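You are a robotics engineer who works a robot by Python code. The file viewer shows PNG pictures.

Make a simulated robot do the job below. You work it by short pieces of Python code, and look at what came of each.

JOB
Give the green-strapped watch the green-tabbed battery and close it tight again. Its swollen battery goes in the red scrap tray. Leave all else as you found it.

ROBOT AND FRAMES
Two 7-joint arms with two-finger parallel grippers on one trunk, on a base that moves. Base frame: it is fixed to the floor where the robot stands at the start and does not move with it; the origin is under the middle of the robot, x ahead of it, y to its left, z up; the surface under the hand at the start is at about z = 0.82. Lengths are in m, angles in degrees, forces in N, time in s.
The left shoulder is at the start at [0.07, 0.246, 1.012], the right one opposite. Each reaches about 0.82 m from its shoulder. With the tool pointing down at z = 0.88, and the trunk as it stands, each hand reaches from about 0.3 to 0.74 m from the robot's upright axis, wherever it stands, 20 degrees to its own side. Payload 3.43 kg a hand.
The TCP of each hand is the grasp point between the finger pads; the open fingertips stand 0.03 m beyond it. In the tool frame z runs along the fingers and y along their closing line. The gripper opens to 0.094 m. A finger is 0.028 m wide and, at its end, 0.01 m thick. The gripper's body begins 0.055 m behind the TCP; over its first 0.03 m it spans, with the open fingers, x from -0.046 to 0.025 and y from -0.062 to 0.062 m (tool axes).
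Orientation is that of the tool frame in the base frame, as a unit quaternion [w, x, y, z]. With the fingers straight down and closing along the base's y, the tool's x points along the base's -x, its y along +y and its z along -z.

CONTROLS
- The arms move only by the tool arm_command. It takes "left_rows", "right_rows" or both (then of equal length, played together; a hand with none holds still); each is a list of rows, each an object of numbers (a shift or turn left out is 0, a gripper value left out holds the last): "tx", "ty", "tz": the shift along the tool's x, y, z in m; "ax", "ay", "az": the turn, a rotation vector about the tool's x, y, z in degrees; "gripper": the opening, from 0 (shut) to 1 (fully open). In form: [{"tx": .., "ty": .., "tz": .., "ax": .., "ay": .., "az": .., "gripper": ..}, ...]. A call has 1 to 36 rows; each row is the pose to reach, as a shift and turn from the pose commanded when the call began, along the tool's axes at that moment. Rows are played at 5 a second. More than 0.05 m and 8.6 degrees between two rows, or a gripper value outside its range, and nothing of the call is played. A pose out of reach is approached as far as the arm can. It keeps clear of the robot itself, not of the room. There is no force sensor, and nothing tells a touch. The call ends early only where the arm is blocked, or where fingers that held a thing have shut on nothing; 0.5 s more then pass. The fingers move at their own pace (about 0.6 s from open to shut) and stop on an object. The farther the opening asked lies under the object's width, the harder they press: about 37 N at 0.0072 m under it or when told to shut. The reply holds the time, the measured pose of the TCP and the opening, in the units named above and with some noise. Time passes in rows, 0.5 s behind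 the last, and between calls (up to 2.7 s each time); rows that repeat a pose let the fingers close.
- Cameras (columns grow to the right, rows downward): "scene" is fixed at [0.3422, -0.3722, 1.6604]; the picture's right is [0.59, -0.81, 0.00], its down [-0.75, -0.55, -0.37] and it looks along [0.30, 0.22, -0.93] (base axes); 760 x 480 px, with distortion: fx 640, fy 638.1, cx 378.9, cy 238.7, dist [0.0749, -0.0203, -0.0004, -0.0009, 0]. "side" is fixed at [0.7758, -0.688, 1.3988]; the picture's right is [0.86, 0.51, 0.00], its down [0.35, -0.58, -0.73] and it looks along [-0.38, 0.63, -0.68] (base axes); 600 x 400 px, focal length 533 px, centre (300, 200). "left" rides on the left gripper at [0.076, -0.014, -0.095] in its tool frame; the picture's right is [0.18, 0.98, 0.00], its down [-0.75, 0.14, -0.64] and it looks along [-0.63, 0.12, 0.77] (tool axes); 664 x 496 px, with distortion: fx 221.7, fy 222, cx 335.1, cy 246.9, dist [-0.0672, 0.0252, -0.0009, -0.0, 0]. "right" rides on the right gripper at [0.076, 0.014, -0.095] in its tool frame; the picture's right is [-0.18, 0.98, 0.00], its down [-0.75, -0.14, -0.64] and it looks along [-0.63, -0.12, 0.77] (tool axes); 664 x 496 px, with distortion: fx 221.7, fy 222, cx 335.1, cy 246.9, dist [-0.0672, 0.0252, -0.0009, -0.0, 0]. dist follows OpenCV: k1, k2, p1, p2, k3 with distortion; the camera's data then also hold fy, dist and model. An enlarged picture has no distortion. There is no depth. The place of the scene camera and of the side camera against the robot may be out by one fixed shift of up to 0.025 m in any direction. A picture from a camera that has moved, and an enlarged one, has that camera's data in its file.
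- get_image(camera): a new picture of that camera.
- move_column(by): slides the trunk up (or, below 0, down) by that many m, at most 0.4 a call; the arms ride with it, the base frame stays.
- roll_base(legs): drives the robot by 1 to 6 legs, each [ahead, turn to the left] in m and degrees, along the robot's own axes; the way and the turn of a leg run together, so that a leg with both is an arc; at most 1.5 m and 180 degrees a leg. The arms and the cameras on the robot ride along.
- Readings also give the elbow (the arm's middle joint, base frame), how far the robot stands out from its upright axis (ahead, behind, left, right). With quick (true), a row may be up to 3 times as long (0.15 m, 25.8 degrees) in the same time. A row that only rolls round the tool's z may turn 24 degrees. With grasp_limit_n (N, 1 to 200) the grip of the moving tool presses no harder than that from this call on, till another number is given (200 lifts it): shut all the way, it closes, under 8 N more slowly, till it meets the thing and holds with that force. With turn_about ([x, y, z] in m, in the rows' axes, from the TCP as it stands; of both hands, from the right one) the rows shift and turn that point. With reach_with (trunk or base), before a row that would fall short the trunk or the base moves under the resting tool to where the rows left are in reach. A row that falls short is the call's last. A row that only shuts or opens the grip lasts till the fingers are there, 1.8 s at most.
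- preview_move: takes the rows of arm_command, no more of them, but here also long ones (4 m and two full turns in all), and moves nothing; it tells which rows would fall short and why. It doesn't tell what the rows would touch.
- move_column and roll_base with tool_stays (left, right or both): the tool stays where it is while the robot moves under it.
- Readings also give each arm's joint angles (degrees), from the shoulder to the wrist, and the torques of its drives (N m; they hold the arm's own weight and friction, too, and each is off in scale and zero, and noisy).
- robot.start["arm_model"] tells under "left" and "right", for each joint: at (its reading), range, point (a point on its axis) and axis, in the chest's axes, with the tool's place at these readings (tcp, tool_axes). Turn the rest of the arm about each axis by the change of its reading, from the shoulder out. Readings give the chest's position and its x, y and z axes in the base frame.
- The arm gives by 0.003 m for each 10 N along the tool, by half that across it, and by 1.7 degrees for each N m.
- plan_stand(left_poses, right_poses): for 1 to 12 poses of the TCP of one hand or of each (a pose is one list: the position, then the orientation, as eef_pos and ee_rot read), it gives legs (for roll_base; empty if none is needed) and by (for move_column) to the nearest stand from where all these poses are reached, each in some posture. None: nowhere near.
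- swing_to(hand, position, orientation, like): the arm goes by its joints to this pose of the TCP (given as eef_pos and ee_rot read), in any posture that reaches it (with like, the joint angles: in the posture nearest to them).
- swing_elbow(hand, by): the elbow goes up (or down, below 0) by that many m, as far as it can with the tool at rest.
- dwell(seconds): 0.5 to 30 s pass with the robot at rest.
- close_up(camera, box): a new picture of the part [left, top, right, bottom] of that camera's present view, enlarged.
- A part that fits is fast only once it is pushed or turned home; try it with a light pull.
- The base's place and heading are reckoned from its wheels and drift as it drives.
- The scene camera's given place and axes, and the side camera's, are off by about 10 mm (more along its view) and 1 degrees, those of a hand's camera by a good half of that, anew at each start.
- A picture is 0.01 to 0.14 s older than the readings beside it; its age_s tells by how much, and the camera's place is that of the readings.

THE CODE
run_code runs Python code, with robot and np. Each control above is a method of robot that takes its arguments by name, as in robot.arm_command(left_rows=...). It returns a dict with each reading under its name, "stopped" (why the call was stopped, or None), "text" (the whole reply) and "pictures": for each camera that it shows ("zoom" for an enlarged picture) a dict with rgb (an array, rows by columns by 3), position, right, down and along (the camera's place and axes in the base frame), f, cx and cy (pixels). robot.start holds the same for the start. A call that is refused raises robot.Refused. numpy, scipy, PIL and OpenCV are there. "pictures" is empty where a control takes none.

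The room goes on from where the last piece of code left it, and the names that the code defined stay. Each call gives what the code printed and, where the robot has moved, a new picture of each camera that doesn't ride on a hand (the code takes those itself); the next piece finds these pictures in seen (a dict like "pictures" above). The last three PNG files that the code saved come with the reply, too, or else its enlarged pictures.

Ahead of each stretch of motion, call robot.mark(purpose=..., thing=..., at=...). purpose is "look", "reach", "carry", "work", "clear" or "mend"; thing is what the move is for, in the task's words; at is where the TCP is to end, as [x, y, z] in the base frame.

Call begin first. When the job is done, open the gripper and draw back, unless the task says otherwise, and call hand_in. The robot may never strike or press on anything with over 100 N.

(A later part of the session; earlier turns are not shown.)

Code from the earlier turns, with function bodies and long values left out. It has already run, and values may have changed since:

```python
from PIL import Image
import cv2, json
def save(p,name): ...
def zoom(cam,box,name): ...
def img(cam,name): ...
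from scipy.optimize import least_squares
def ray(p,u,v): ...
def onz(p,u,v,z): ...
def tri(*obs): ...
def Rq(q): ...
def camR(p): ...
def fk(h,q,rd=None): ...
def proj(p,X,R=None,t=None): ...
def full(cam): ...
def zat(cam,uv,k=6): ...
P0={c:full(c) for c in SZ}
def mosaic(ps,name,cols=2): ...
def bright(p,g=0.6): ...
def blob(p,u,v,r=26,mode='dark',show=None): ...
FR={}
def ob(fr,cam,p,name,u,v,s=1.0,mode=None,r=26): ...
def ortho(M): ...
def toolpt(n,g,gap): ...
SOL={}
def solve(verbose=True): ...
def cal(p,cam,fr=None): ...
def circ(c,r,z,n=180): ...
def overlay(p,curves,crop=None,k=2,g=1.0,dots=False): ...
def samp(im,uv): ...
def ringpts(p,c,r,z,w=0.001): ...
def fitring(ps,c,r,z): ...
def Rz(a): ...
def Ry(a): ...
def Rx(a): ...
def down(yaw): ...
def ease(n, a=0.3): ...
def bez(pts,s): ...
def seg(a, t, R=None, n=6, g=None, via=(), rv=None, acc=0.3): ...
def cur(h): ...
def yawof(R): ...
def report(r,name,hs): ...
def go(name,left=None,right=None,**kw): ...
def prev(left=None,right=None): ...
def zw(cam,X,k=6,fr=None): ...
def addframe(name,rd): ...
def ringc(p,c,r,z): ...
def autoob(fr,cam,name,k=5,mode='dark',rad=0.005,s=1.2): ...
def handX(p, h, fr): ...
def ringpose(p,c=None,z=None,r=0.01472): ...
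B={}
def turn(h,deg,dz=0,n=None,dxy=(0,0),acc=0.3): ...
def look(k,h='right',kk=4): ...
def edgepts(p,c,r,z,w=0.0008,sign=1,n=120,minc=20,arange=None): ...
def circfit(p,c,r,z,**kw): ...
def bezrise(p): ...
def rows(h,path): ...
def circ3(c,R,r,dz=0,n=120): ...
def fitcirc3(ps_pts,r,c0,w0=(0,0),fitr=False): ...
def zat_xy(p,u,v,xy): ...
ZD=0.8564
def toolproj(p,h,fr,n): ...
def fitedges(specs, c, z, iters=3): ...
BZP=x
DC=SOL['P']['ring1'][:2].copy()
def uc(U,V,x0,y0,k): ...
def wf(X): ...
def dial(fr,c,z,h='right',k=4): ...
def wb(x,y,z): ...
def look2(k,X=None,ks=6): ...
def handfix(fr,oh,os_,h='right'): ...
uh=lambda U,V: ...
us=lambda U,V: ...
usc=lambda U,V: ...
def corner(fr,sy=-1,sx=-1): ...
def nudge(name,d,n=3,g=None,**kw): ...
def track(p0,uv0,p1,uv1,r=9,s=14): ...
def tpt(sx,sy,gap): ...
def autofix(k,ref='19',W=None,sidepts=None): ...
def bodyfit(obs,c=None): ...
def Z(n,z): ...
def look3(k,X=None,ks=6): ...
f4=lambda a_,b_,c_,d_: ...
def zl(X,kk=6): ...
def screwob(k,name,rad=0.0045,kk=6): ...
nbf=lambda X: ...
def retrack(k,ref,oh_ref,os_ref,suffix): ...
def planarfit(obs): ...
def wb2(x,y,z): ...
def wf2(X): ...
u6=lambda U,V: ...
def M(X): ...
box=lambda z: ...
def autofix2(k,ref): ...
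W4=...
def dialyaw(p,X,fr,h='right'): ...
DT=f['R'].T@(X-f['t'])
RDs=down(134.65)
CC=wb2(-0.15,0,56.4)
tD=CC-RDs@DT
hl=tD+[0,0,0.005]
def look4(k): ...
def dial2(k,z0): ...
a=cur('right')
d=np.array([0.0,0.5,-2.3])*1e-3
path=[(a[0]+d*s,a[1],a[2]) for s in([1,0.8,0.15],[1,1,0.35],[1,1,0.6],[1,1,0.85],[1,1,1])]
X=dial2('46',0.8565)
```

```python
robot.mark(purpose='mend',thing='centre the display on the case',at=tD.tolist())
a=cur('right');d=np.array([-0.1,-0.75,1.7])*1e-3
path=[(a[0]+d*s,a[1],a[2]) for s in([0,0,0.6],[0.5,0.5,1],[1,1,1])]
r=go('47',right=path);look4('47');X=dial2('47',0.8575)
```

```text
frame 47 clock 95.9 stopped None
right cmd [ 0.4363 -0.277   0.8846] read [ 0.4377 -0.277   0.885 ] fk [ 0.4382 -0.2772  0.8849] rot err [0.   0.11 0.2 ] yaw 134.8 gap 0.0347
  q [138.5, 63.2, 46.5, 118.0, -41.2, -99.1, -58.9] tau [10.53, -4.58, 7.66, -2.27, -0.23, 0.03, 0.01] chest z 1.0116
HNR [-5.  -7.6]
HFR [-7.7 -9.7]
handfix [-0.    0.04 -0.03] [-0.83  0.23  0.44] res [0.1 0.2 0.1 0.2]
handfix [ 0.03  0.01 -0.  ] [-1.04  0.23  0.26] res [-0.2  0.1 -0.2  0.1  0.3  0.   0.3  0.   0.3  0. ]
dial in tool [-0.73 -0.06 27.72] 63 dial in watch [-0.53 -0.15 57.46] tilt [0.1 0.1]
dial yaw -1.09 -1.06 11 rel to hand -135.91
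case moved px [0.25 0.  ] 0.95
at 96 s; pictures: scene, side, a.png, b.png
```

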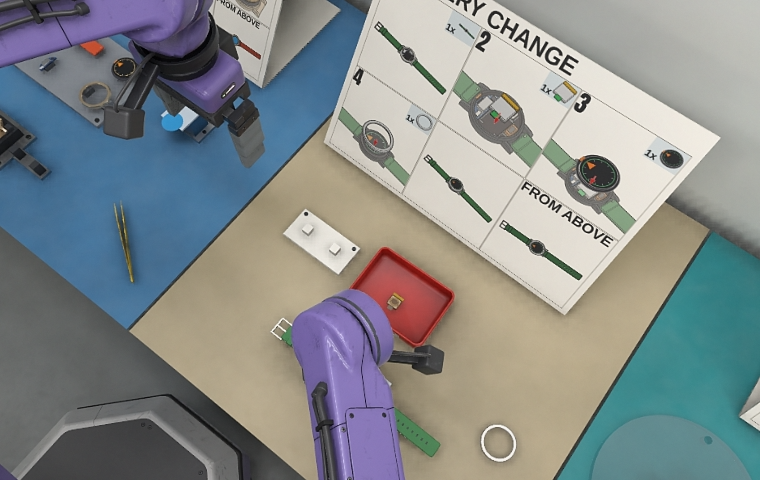

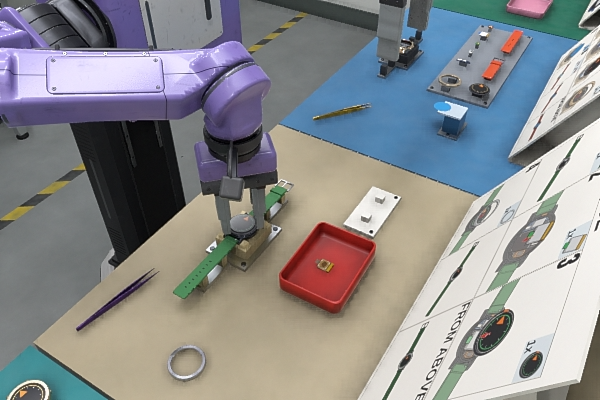

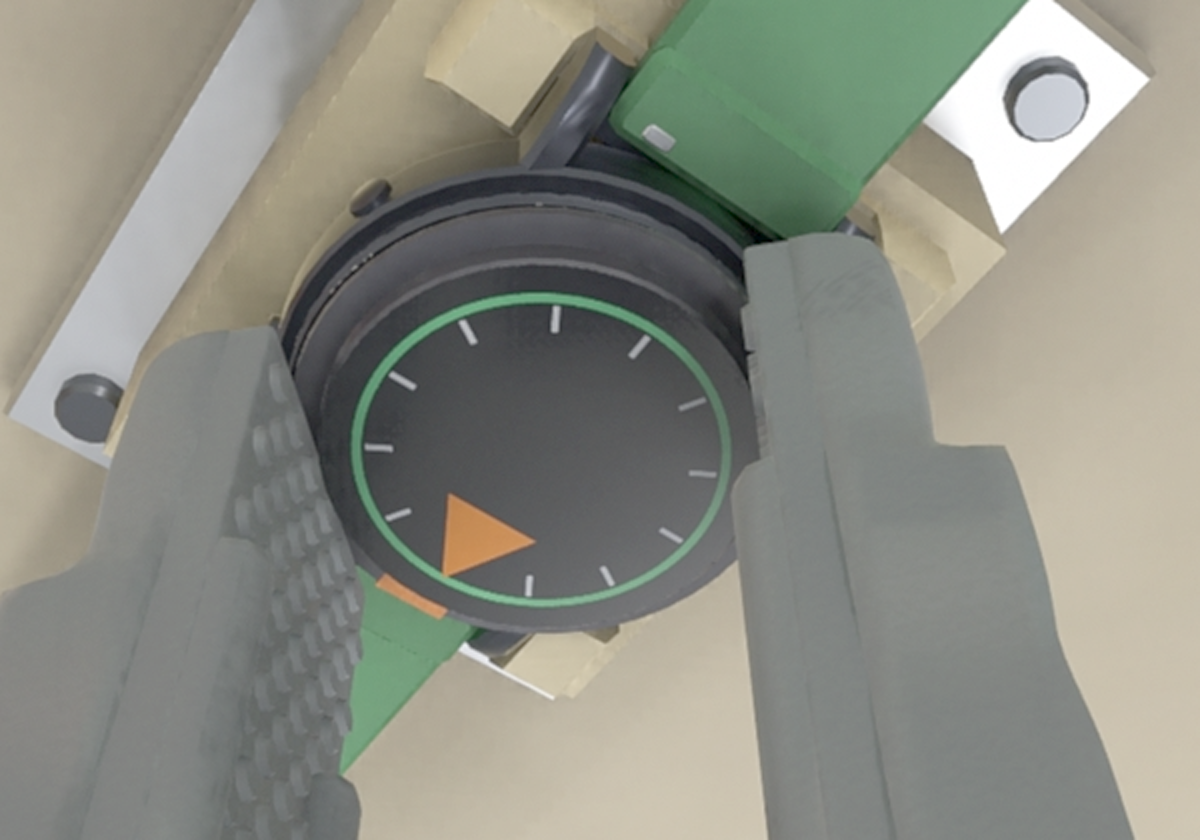

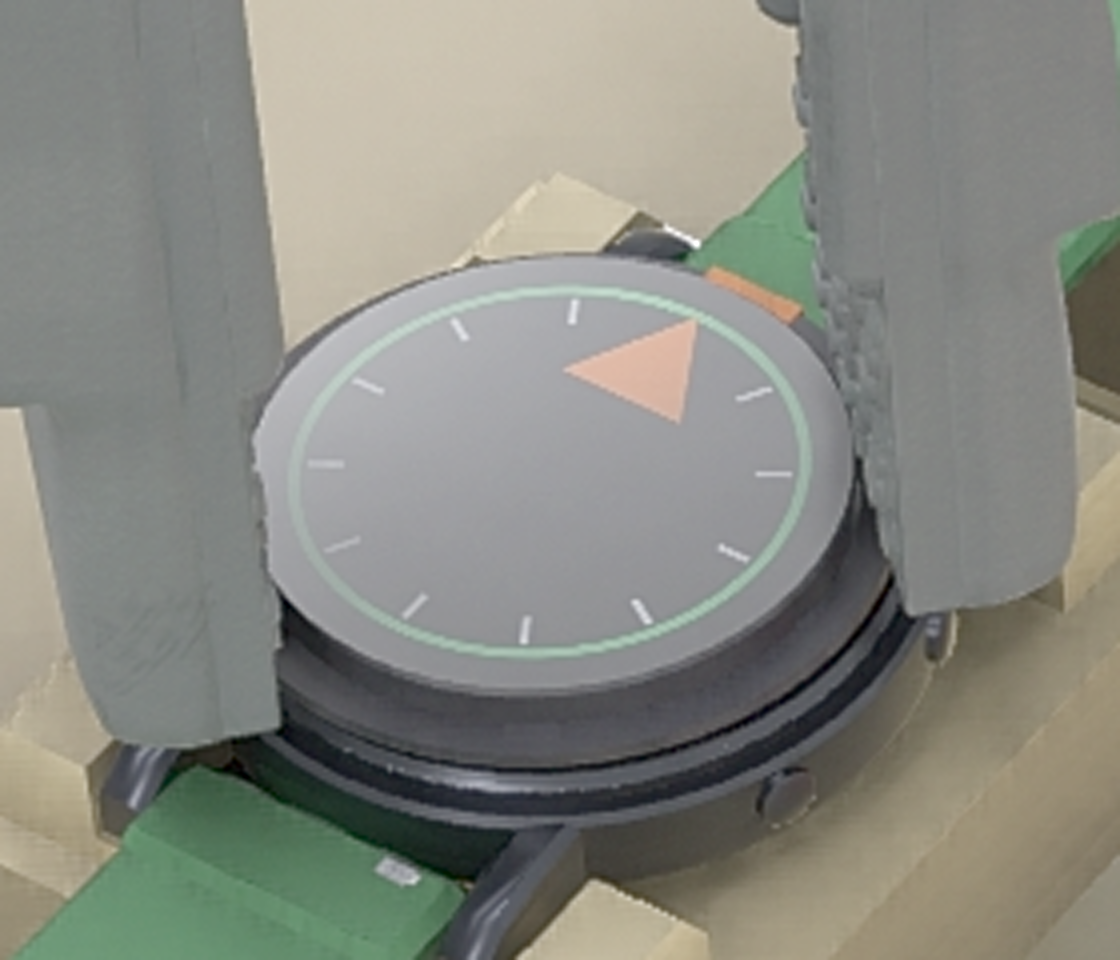

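```python
CF=[wb2(5.5,-25,48.5),wb2(21.3,-7.5,46.3),wb2(21.0,8.5,46.3),wb2(11.5,-27.5,47),wb2(-11.5,-27.5,47),wb2(-9,-23.5,48.5),wb2(9,-23.5,48.5),wb2(11.5,-19,49.5)]
def caseshift(k,ref='45'):
    obs=[]
    for sfx,r_ in(('s',9),('',14)):
        for X in CF:
            q,c=track(B[ref+sfx],proj(B[ref+sfx],X)[0],B[k+sfx],proj(B[k+sfx],X)[0],r_,8)
            if c>0.85:obs.append((B[k+sfx],q,X))
    c0=wb2(0,0,0)
    def f(x):return np.concatenate([proj(p,c0+[x[0],x[1],0]+Rz(x[2])@(X-c0))[0]-uv for p,uv,X in obs])
    s=least_squares(f,[0,0,0],x_scale=[1e-3,1e-3,1],loss='soft_l1',f_scale=0.3);print(k,'case shift',(s.x[:2]*1e3).round(2),'turn',s.x[2].round(2),len(obs),'res',np.abs(s.fun).mean().round(2));return s.x
caseshift('44');caseshift('46');cs_=caseshift('47')
# the original seated state, measured the same way
k='14';p=B[k];X=SOL['P']['HNR'];uv=blob(p,*proj(p,X)[0],34);uv=np.array(blob(p,*uv,30))
oh=[(p,uv,X)]*2;R,t=handfix(k,oh,[]);p=cal(p,'right',k);X,n=ringpose(p,DC,0.8564);dt=R.T@(X-t)
u,v=blob(p,*proj(p,X+[0,0.0096,0])[0],45,'orange');T=onz(p,u,v,X[2]);tt=R.T@(T-t);ps=cal(B['14s'],'side');uv=np.array(blob(ps,*proj(ps,T)[0],20,'orange'))
R,t=handfix(k,oh,[(ps,uv,tt)]*3);print('seated before',wf(t+R@dt))
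for X in (wb(5.5,-25,48.5),wb(21.3,-7.5,46.3)):
    q,c=track(B['16s'],proj(B['16s'],X)[0],ps,proj(ps,X)[0],9,6);print(q-proj(ps,X)[0],c)
```

```text
44 case shift [-0.02  0.01] turn -0.02 13 res 0.09
46 case shift [-0.11  0.27] turn 0.23 15 res 0.4
47 case shift [-0.25  0.1 ] turn 0.19 16 res 0.47
handfix [ 0.03 -0.   -0.02] [0.07 0.88 0.14] res [-0.2  0.2 -0.2  0.2]
handfix [ 0.04 -0.02  0.  ] [0.07 0.87 0.32] res [-0.3  0.  -0.3  0.   0.1  0.1  0.1  0.1  0.1  0.1]
seated before [-0.09  0.38 56.78]
[0.25 0.25] 0.9624767303466797
[4.   2.25] 0.8088418841362
at 96 s; pictures: none, as the robot has not moved
```

```python
B['47l']=zl(wb2(15,0,53));Image.fromarray(overlay(B['47l'],[],(250,0,664,200),3,g=0.6)).save('a.png')
def rectify(p,c,z,half=0.034,res=0.00007):
    n=int(2*half/res);ax=(np.arange(n)-n/2)*res;Y,X=np.meshgrid(-ax,-ax)
    uv=proj(p,np.stack([c[0]+X.ravel(),c[1]+Y.ravel(),np.full(n*n,z)],1)).reshape(n,n,2).astype(np.float32)
    return cv2.remap(bright(p,0.55),uv[...,0],uv[...,1],cv2.INTER_CUBIC)
ims=[]
for k in('14','46','47'):
    p=cal(B[k],'right',k);X,n=ringpose(p,CC[:2],0.857);ims.append(rectify(p,X,X[2]-0.0036,res=0.0001))
mosaic(ims+[cv2.addWeighted(ims[0],0.5,ims[2],0.5,0)],'b.png')
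```

```text
at 96 s; pictures: a.png, b.png
```

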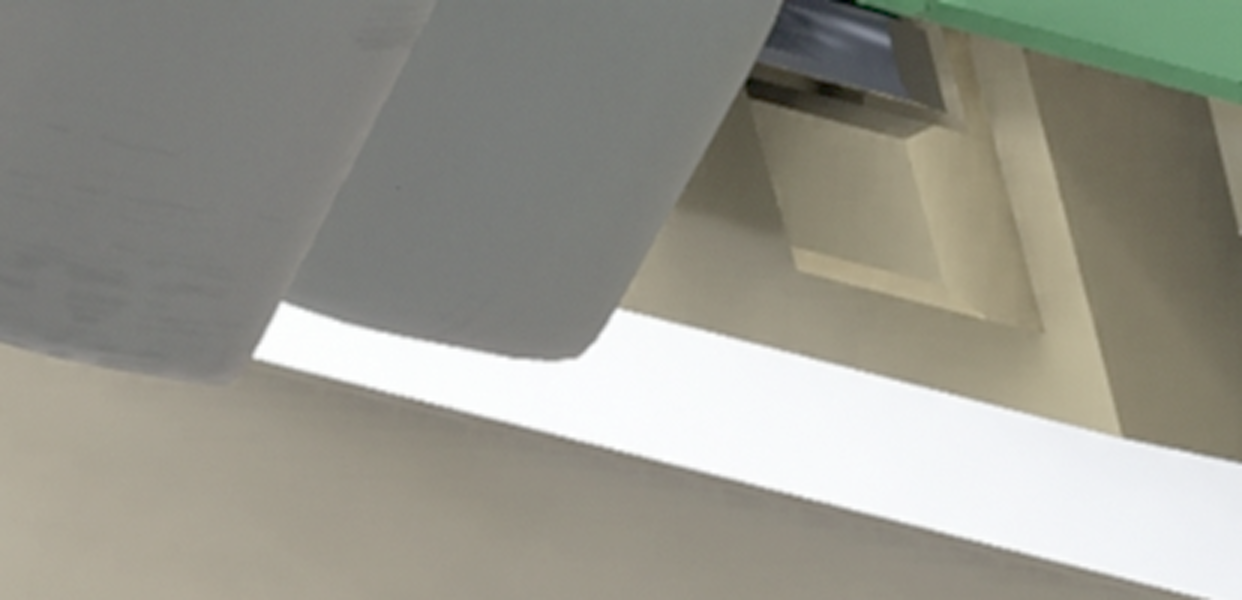

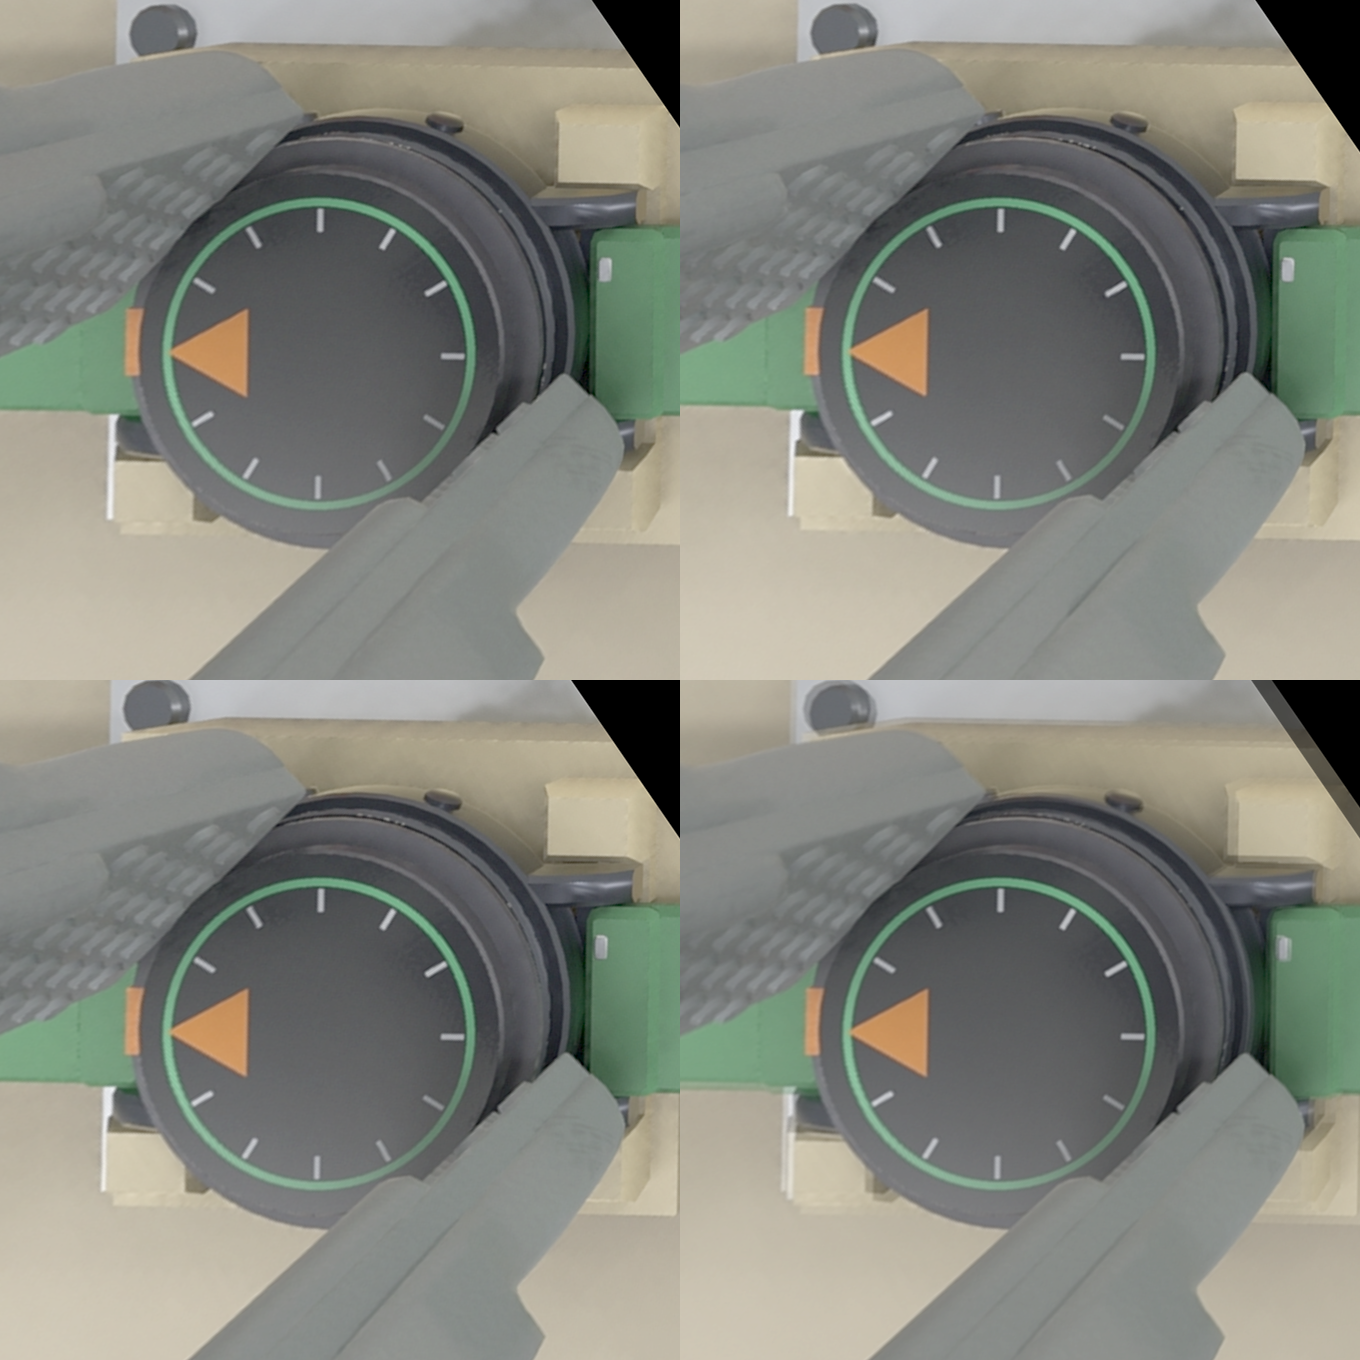

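```python
k='47';R,t=SOL['H'][(k,'right')]
save(full('right'),'a.png');save(full('left'),'b.png')
pz=zw('scene',t+R@np.array([0.03,0,-0.07]),4);pd=zw('side',t+R@np.array([0.0244,0,-0.064]),5)
cv=[(t+R@toolpt(('right',s_,1,sy),SOL['g'],0.0347))[None] for s_ in('s1','s2') for sy in(-1,1)]
mosaic([overlay(pz,cv,None,1),overlay(pd,cv,None,1,g=0.6)],'c.png')
for n in('BL','BR','HFL','HNL','ped'):print(n,proj(cal(P0['right'],'right',k),SOL['P'][n]))
```

```text
BL [[ 97.119  266.6462]]
BR [[ 95.1006 203.6738]]
HFL [[273.9739 219.022 ]]
HNL [[330.1111 249.0751]]
ped [[111.8194 270.0655]]
at 96 s; pictures: a.png, b.png, c.png
```

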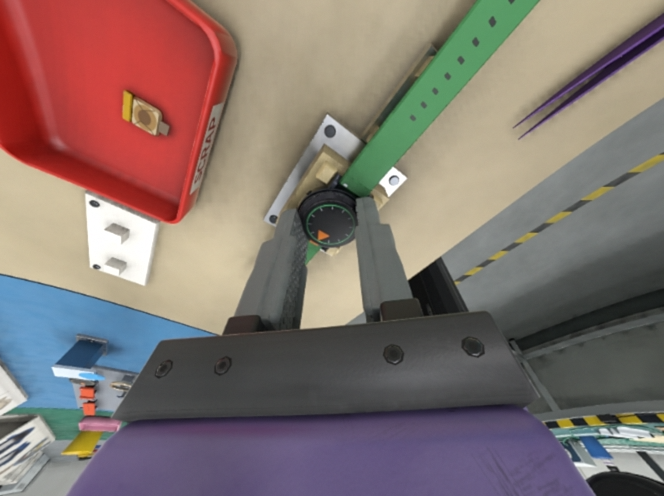

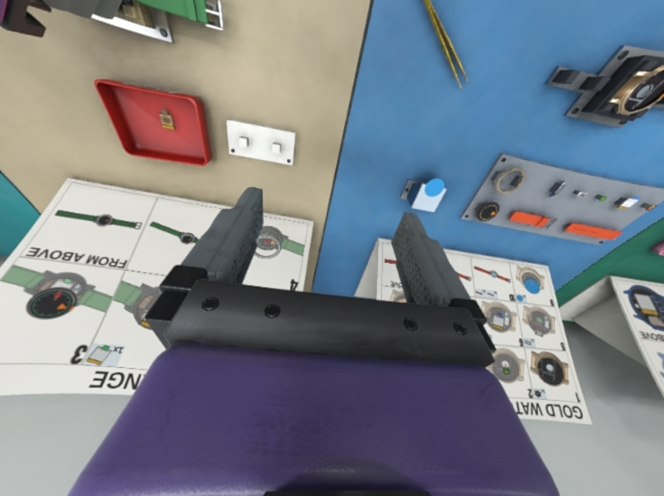

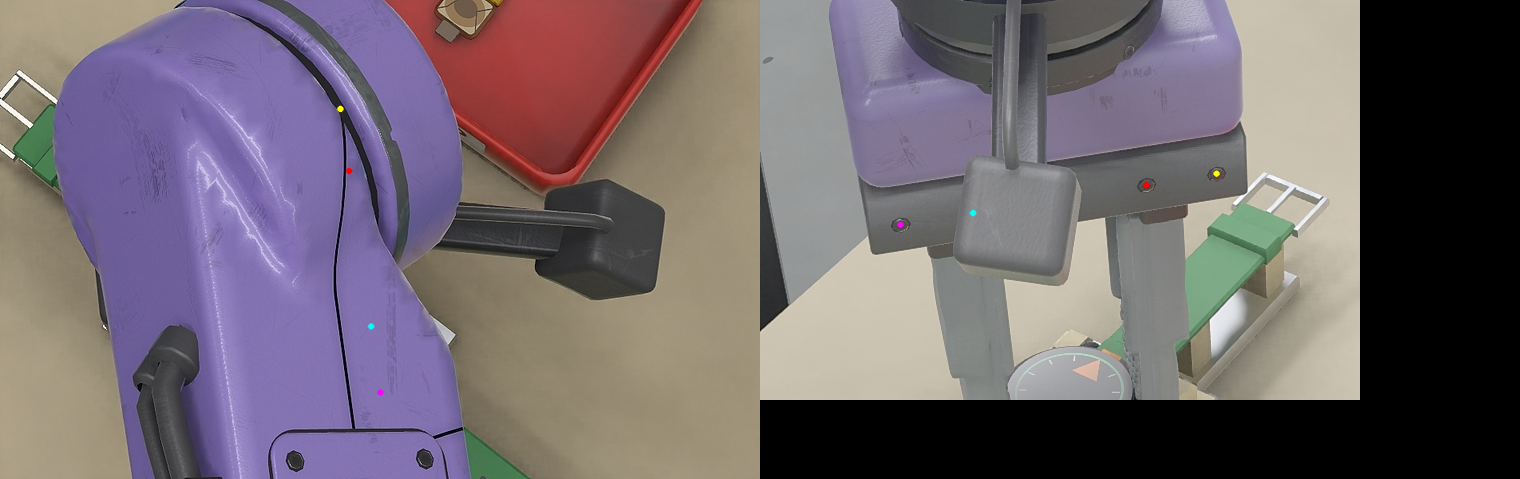

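```python
def dial3(k,z0):
    oh=[screwob(k,'HNR',0.0055),screwob(k,'HFR',0.0055),screwob(k,'BL'),screwob(k,'BR')]*3
    R,t=handfix(k,oh[:4],[]);B[k]=cal(B[k],'right',k);p=B[k]
    X,n=ringpose(p,CC[:2],z0);dt=R.T@(X-t);print('hand cam only',wf2(X))
    u,v=blob(p,*proj(p,X+[0,0.0096,0])[0],45,'orange');T=onz(p,u,v,X[2]);tt=R.T@(T-t)
    uv=np.array(blob(B[k+'s'],*proj(B[k+'s'],T)[0],20,'orange'))
    R,t=handfix(k,oh,[(B[k+'s'],uv,tt)]*2);B[k]=cal(B[k],'right',k)
    X=t+R@dt;P=ringpts(B[k],X[:2],0.01472,X[2]);x,e=fitcirc3([(B[k],P)],0.01472,X)
    print('dial in tool',(dt*1e3).round(2),n,'dial in watch',wf2(X),'tilt',np.degrees(x[3:5]).round(1));dialyaw(B[k],X,k);return X
X=dial3('47',0.8573)
ims=[]
for k in('14','46','47'):
    p=cal(B[k+'s'],'side');c=proj(p,wb2(0,0,53))[0] if k!='14' else proj(p,wb(0,0,53))[0]
    ims.append(overlay(p,[],(c[0]-100,c[1]+10,c[0]+100,c[1]+85),6,g=0.45))
mosaic(ims,'a.png',1)
```

```text
HNR [ 0.1 -0.1]
HFR [-1.  -0.3]
BL [-4.2  1.2]
BR [-4.2  0.1]
handfix [-0.01  0.06  0.03] [-1.09  0.29  0.04] res [-0.1  0.2  0.3 -0.   0.2 -0.  -0.   0.2]
hand cam only [-0.61 -0.11 57.25]
handfix [-0.02  0.06  0.03] [-1.11  0.3   0.1 ] res [-0.3  0.   0.3 -0.1  0.1 -0.   0.   0.1 -0.3  0.   0.3 -0.1  0.1 -0.   0.   0.1 -0.3  0.   0.3 -0.1  0.1 -0.   0.   0.1  0.1  0.3  0.1  0.3]
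dial in tool [-0.73 -0.06 27.72] 63 dial in watch [-0.62 -0.11 57.31] tilt [-0.   0.2]
dial yaw -1.08 -1.03 11 rel to hand -135.88
at 96 s; pictures: a.png
```

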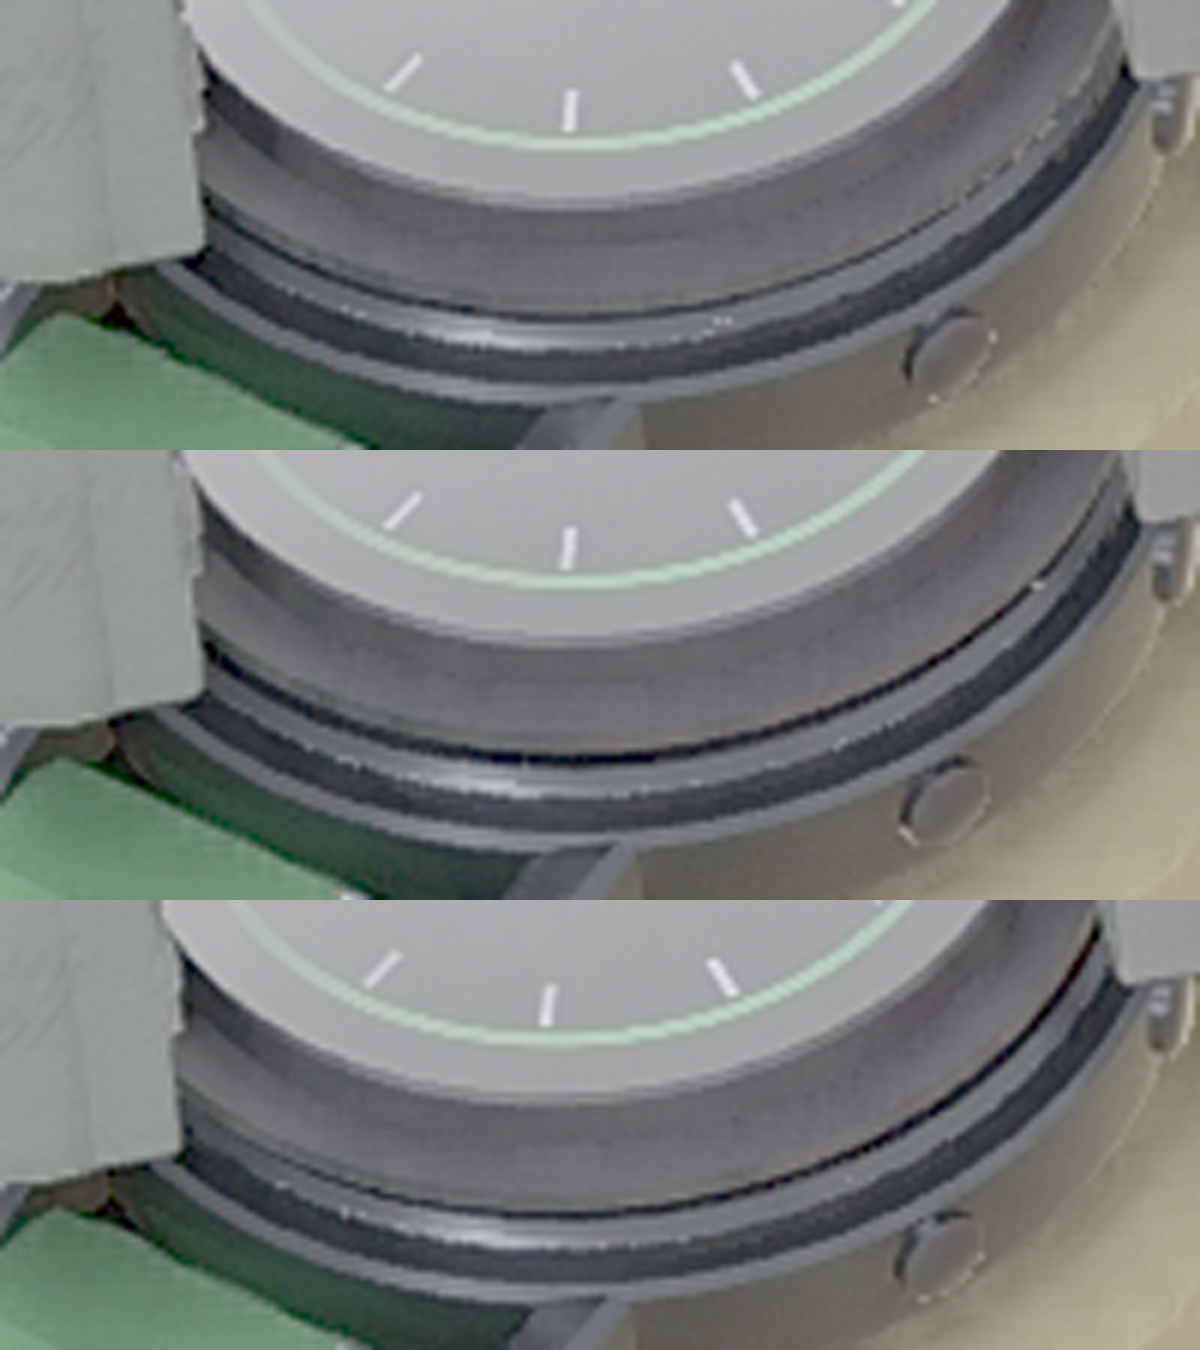

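```python
a=cur('right');d=np.array([0.2,0.42,-0.3])*1e-3
path=[(a[0]+d*s,a[1],a[2]) for s in([0.4,0.4,0],[0.8,0.8,0],[1,1,0.3],[1,1,0.7],[1,1,1])]
r=go('48',right=path);look4('48');X=dial3('48',0.857);caseshift('48')
```

```text
frame 48 clock 97.1 stopped None
right cmd [ 0.4365 -0.2766  0.8843] read [ 0.4379 -0.2771  0.8848] fk [ 0.4382 -0.2772  0.8849] rot err [0.01 0.11 0.17] yaw 134.8 gap 0.0347
  q [138.5, 63.2, 46.5, 118.0, -41.2, -99.1, -58.9] tau [10.71, -4.38, 7.66, -2.58, -0.04, -0.06, 0.02] chest z 1.0116
HNR [-4.2 -6.6]
HFR [-7.  -8.8]
BL [-11.4  -3.2]
BR [-13.4  -6.2]
handfix [-0.01  0.06  0.05] [-1.01  0.33 -0.12] res [-0.2  0.2  0.3 -0.   0.2  0.   0.   0.1]
hand cam only [-0.48 -0.07 57.  ]
handfix [-0.02  0.06  0.05] [-1.03  0.33 -0.08] res [-0.3  0.   0.2 -0.1  0.1 -0.   0.   0.  -0.3  0.   0.2 -0.1  0.1 -0.   0.   0.  -0.3  0.   0.2 -0.1  0.1 -0.   0.   0.   0.2  0.3  0.2  0.3]
dial in tool [-0.75 -0.07 27.74] 63 dial in watch [-0.5  -0.07 57.03] tilt [-0.   0.2]
dial yaw -1.06 -1.07 11 rel to hand -135.88
48 case shift [-0.34  0.04] turn 0.11 14 res 0.79
at 97 s; pictures: scene, side, a.png, b.png
```

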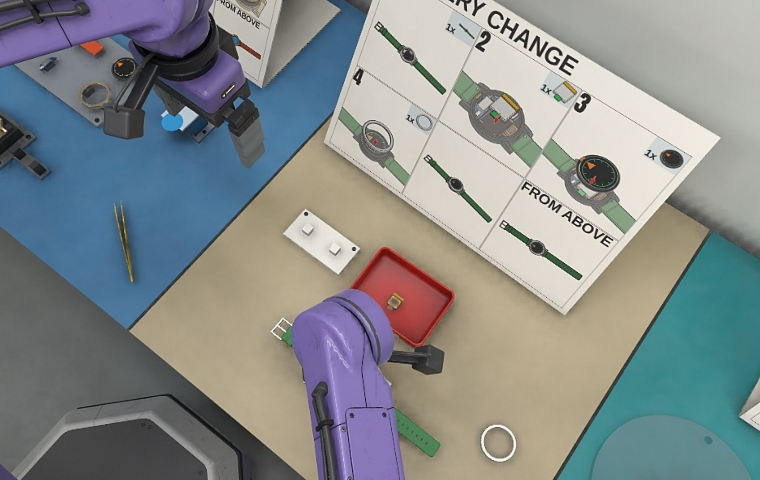

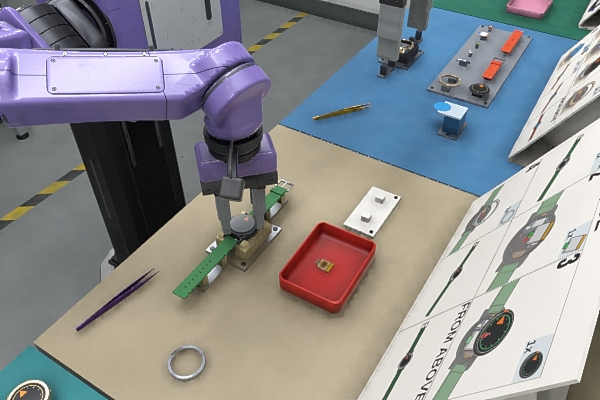

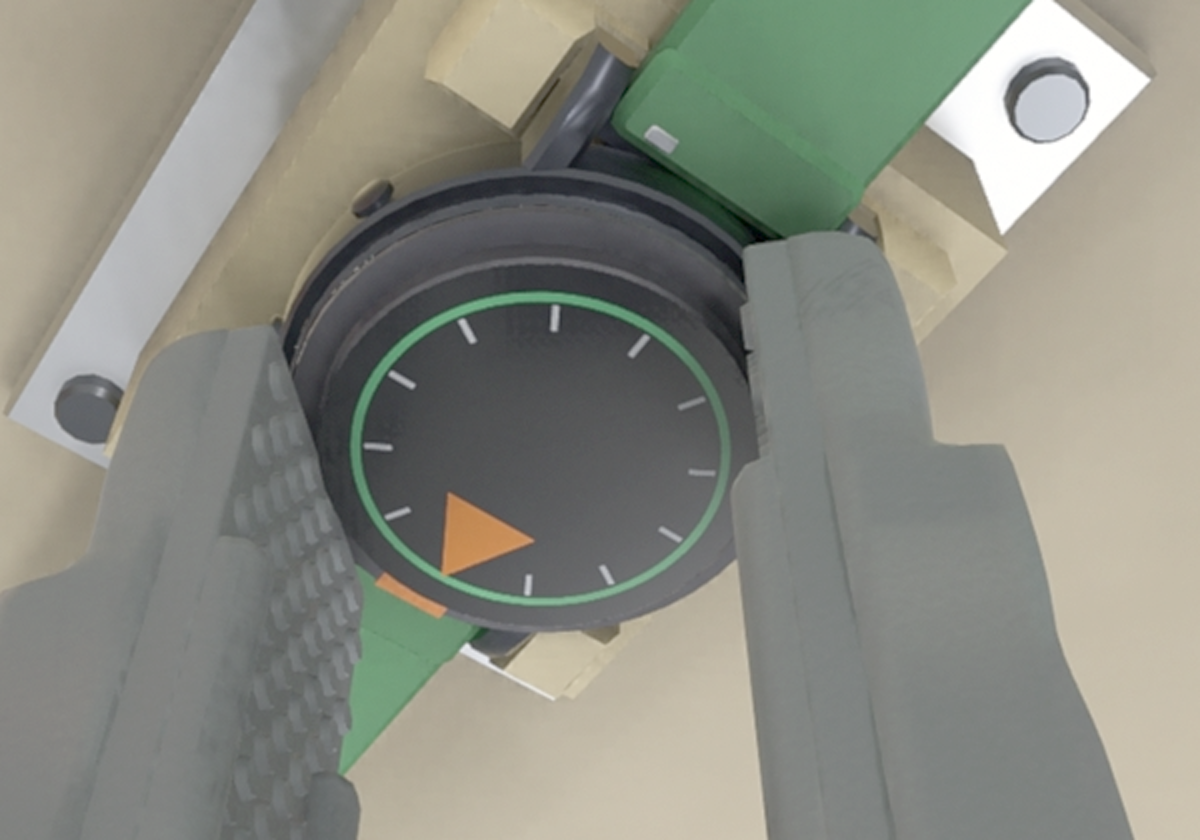

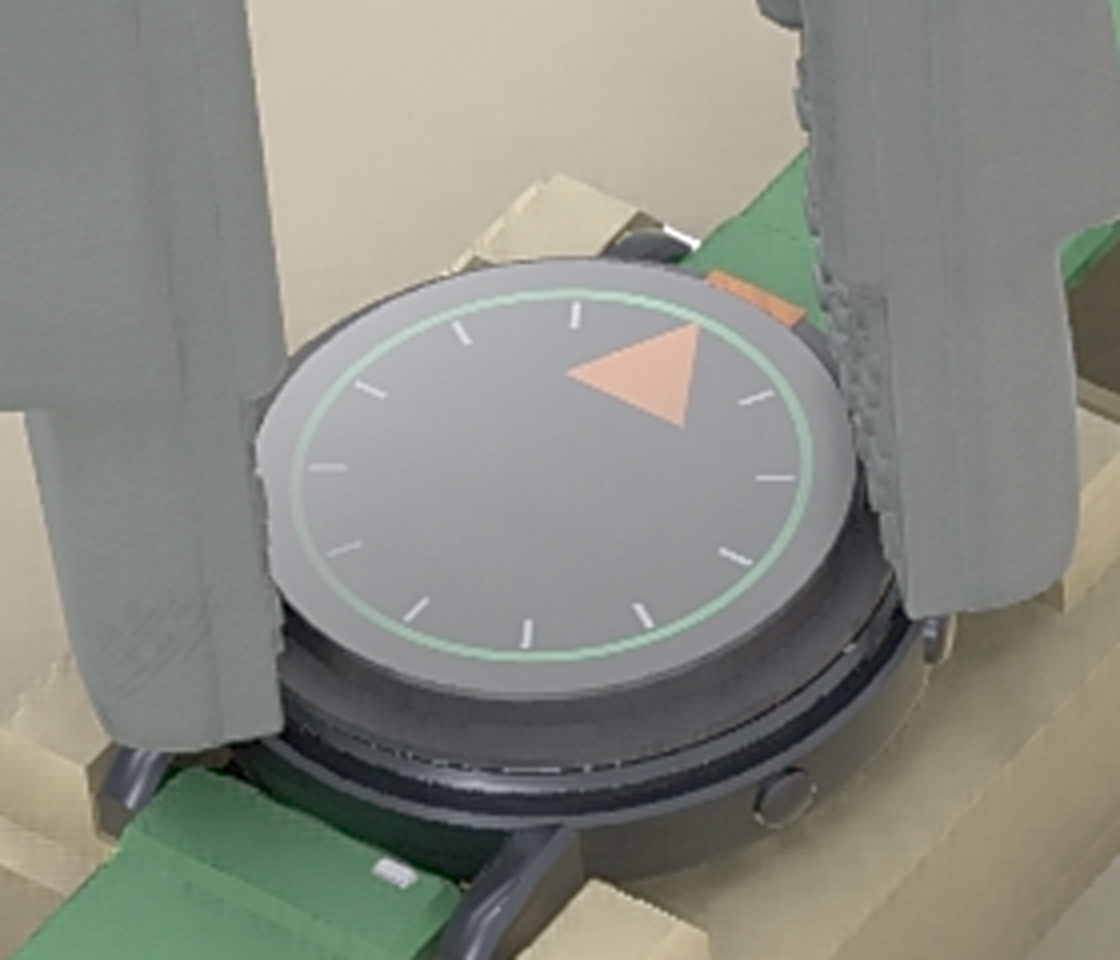

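```python
robot.mark(purpose='work',thing='press the display home in the case',at=tD.tolist())
r=nudge('49',[-0.1,-0.15,-1.8],4);look4('49');X=dial3('49',0.8565);caseshift('49')
```

```text
frame 49 clock 97.9 stopped None
right cmd [ 0.4364 -0.2767  0.8825] read [ 0.4367 -0.2758  0.8847] fk [ 0.438  -0.2771  0.8843] rot err [-0.02  0.03  0.09] yaw 134.7 gap 0.0347
  q [138.5, 63.2, 46.4, 118.1, -41.4, -98.9, -58.8] tau [10.25, -4.68, 6.99, -1.65, 0.13, 0.16, 0.03] chest z 1.0117
HNR [-3.6 -4.2]
HFR [-5.2 -5.9]
BL [-9.5 -3.6]
BR [-10.5  -5.9]
handfix [0.   0.03 0.09] [-0.78  0.16 -0.05] res [-0.1  0.1  0.2 -0.1  0.2  0.1  0.   0.2]
hand cam only [-0.66  0.27 56.47]
handfix [-0.01  0.03  0.1 ] [-0.79  0.16  0.  ] res [-0.3  0.   0.1 -0.2  0.1 -0.   0.   0.1 -0.3  0.   0.1 -0.2  0.1 -0.   0.   0.1 -0.3  0.   0.1 -0.2  0.1 -0.   0.   0.1  0.3  0.3  0.3  0.3]
dial in tool [-0.81 -0.09 27.85] 63 dial in watch [-0.67  0.26 56.53] tilt [-0.1  0. ]
dial yaw -1.06 -1.07 11 rel to hand -135.81
49 case shift [-0.22 -0.1 ] turn 0.03 15 res 0.58
at 98 s; pictures: scene, side, a.png, b.png
```

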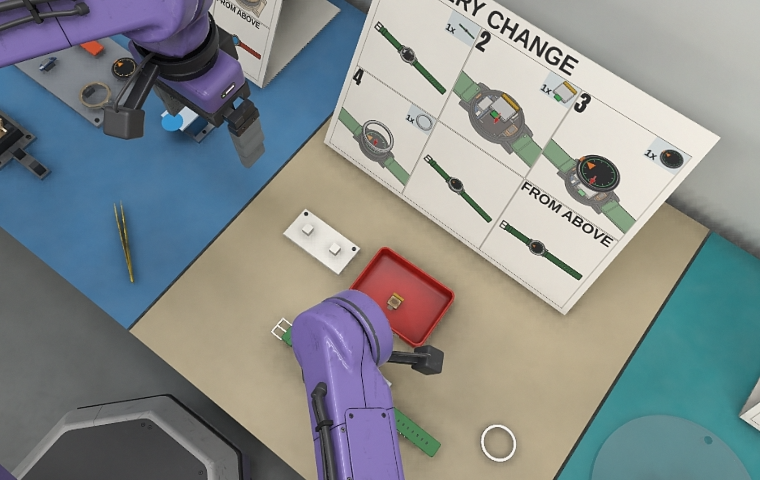

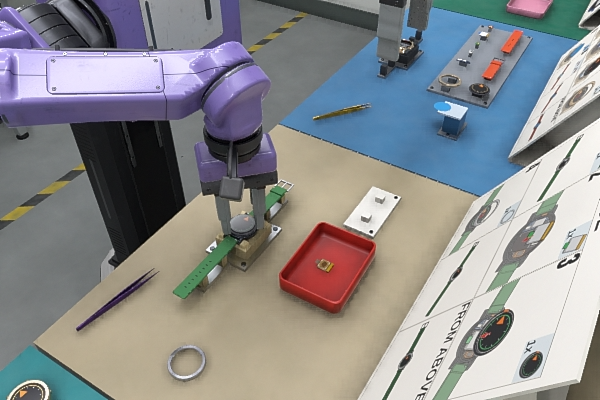

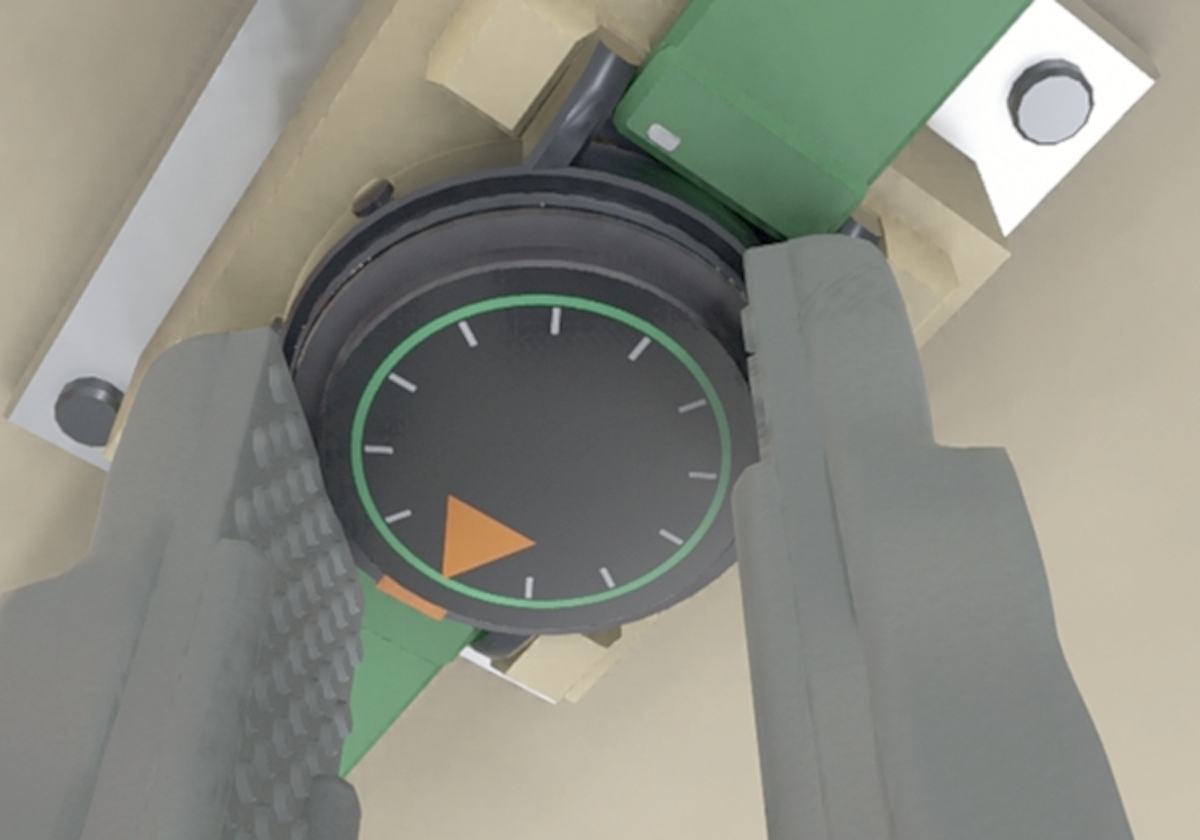

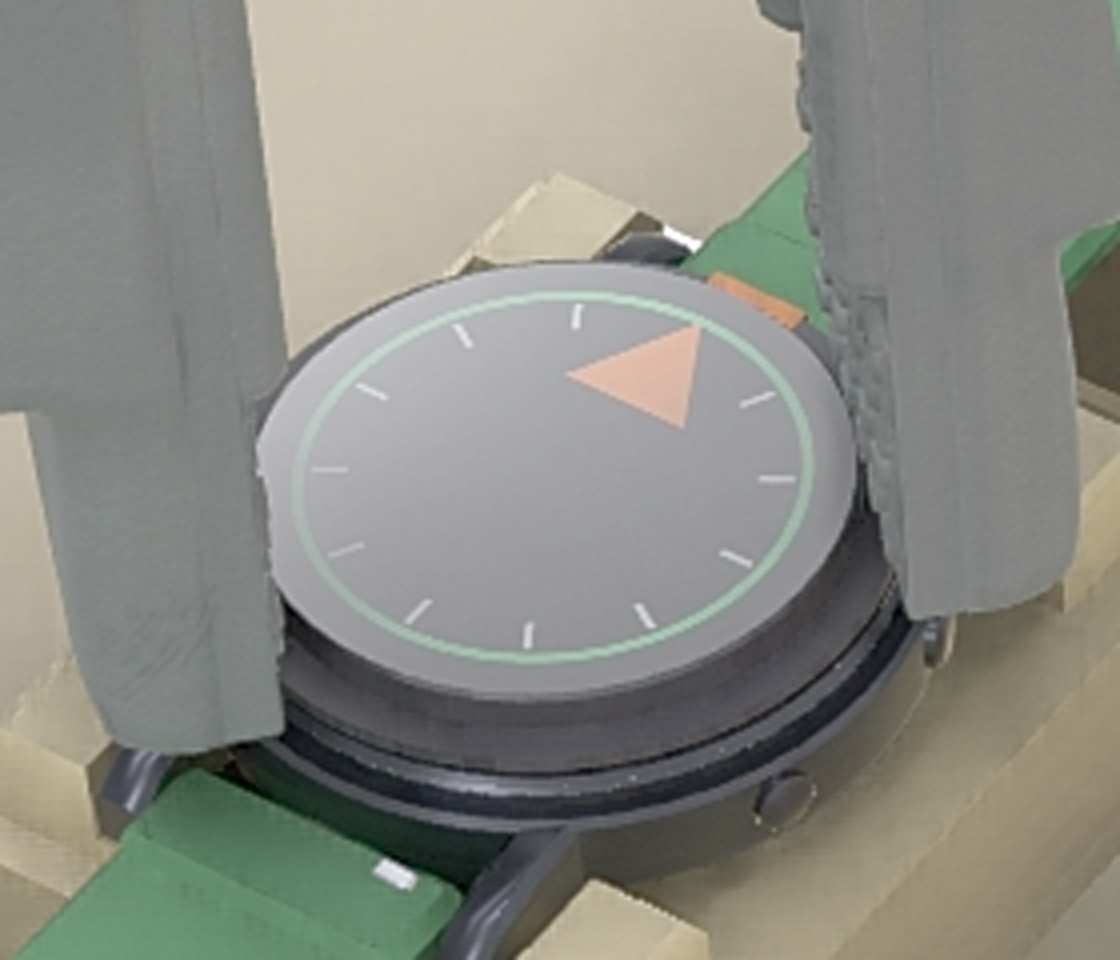

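```python
a=cur('right');t1=a[0]+[0,0,0.0012]
robot.mark(purpose='clear',thing='display',at=t1.tolist())
r=go('50',right=[(t1,a[1],0.0),(t1+[0,0,0.0003],a[1],0.040/0.094)])
robot.mark(purpose='reach',thing='bezel of the watch',at=[float(BZP[0]),float(BZP[1]),0.8505])
a=cur('right');hl=np.array([BZP[0]-0.0004,BZP[1]-0.0002,0.8555])
path=seg(a,hl,down(192),n=14,via=[a[0]+[0,0,0.06],hl+[0,0,0.10]],acc=0.35)
path=[(t,R,a[2] if i<3 else 0.058/0.094) for i,(t,R,g) in enumerate(path)]
r=go('51',right=path)
k='51';B[k+'c']=zw('scene',W4,6);B[k+'s']=zw('side',W4,6);B[k+'r']=zw('right',W4,6)
x,e,n=fitring([B[k+'c'],B[k+'s']],CC[:2],0.01472,ZD);print('dial',x*1e3,e,n);D2=x[:3].copy()
xx,e=fitcirc3([(B[k+s_],ringpts(B[k+s_],x[:2],0.01472,x[2])) for s_ in 'cs'],0.014715,x[:3]);print('tilt now',np.degrees(xx[3:5]),xx[2])
ps=[cal(B['10c'],'scene'),cal(B['10s'],'side')];xx,e=fitcirc3([(p,ringpts(p,DC,0.01472,ZD)) for p in ps],0.014715,np.r_[DC,ZD]);print('before',np.degrees(xx[3:5]),xx[2])
mosaic([overlay(B[k+'c'],[],(230,100,530,380),2,g=0.7),overlay(B[k+'s'],[],(150,70,450,330),2,g=0.7),bright(B[k+'r'],0.6),bright(B['10r'],0.6)],'a.png')
B[k]=zw('right',BZP,4);B[k+'b']=zw('side',BZP,6);save(B[k],'b.png')
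x,e=fitedges([(B[k],0.01848,0,1,None),(B[k],0.0215,0,-1,None)],BZP[:2],BZP[2]);f=FR[k]['right'];print(x,e,'in tool',f['R'].T@(x-f['t'])*1e3)
```

```text
frame 50 clock 99.2 stopped None
right cmd [ 0.4364 -0.2767  0.884 ] read [ 0.4377 -0.2767  0.8834] fk [ 0.4395 -0.2776  0.8834] rot err [0.06 0.02 0.08] yaw 134.7 gap 0.0406
  q [138.3, 63.1, 46.4, 117.8, -41.5, -98.7, -59.1] tau [10.58, -5.14, 8.04, -2.42, -0.01, 0.12, 0.0] chest z 1.0116
frame 51 clock 102.4 stopped None
right cmd [ 0.4908 -0.4697  0.8555] read [ 0.4905 -0.4701  0.8557] fk [ 0.4923 -0.4701  0.8561] rot err [ 0.16  0.   -0.1 ] yaw -168.1 gap 0.0576
  q [128.1, 74.7, 50.4, 91.7, -47.2, -105.6, -145.1] tau [11.19, -7.3, 8.16, -0.69, -0.16, 0.13, 0.01] chest z 1.0116
dial [ 436.7486 -275.5358  856.5169   14.7179] 4.2275760321952246e-05 [72, 72]
tilt now [ 0.0434 -0.0732] 0.8565169951501026
before [ 0.0299 -0.0325] 0.856486103772699
[ 0.4914 -0.4693  0.8249] 5.33288323321425e-05 in tool [-0.2738 -0.8035 31.0678]
at 102 s; pictures: scene, side, a.png, b.png
```

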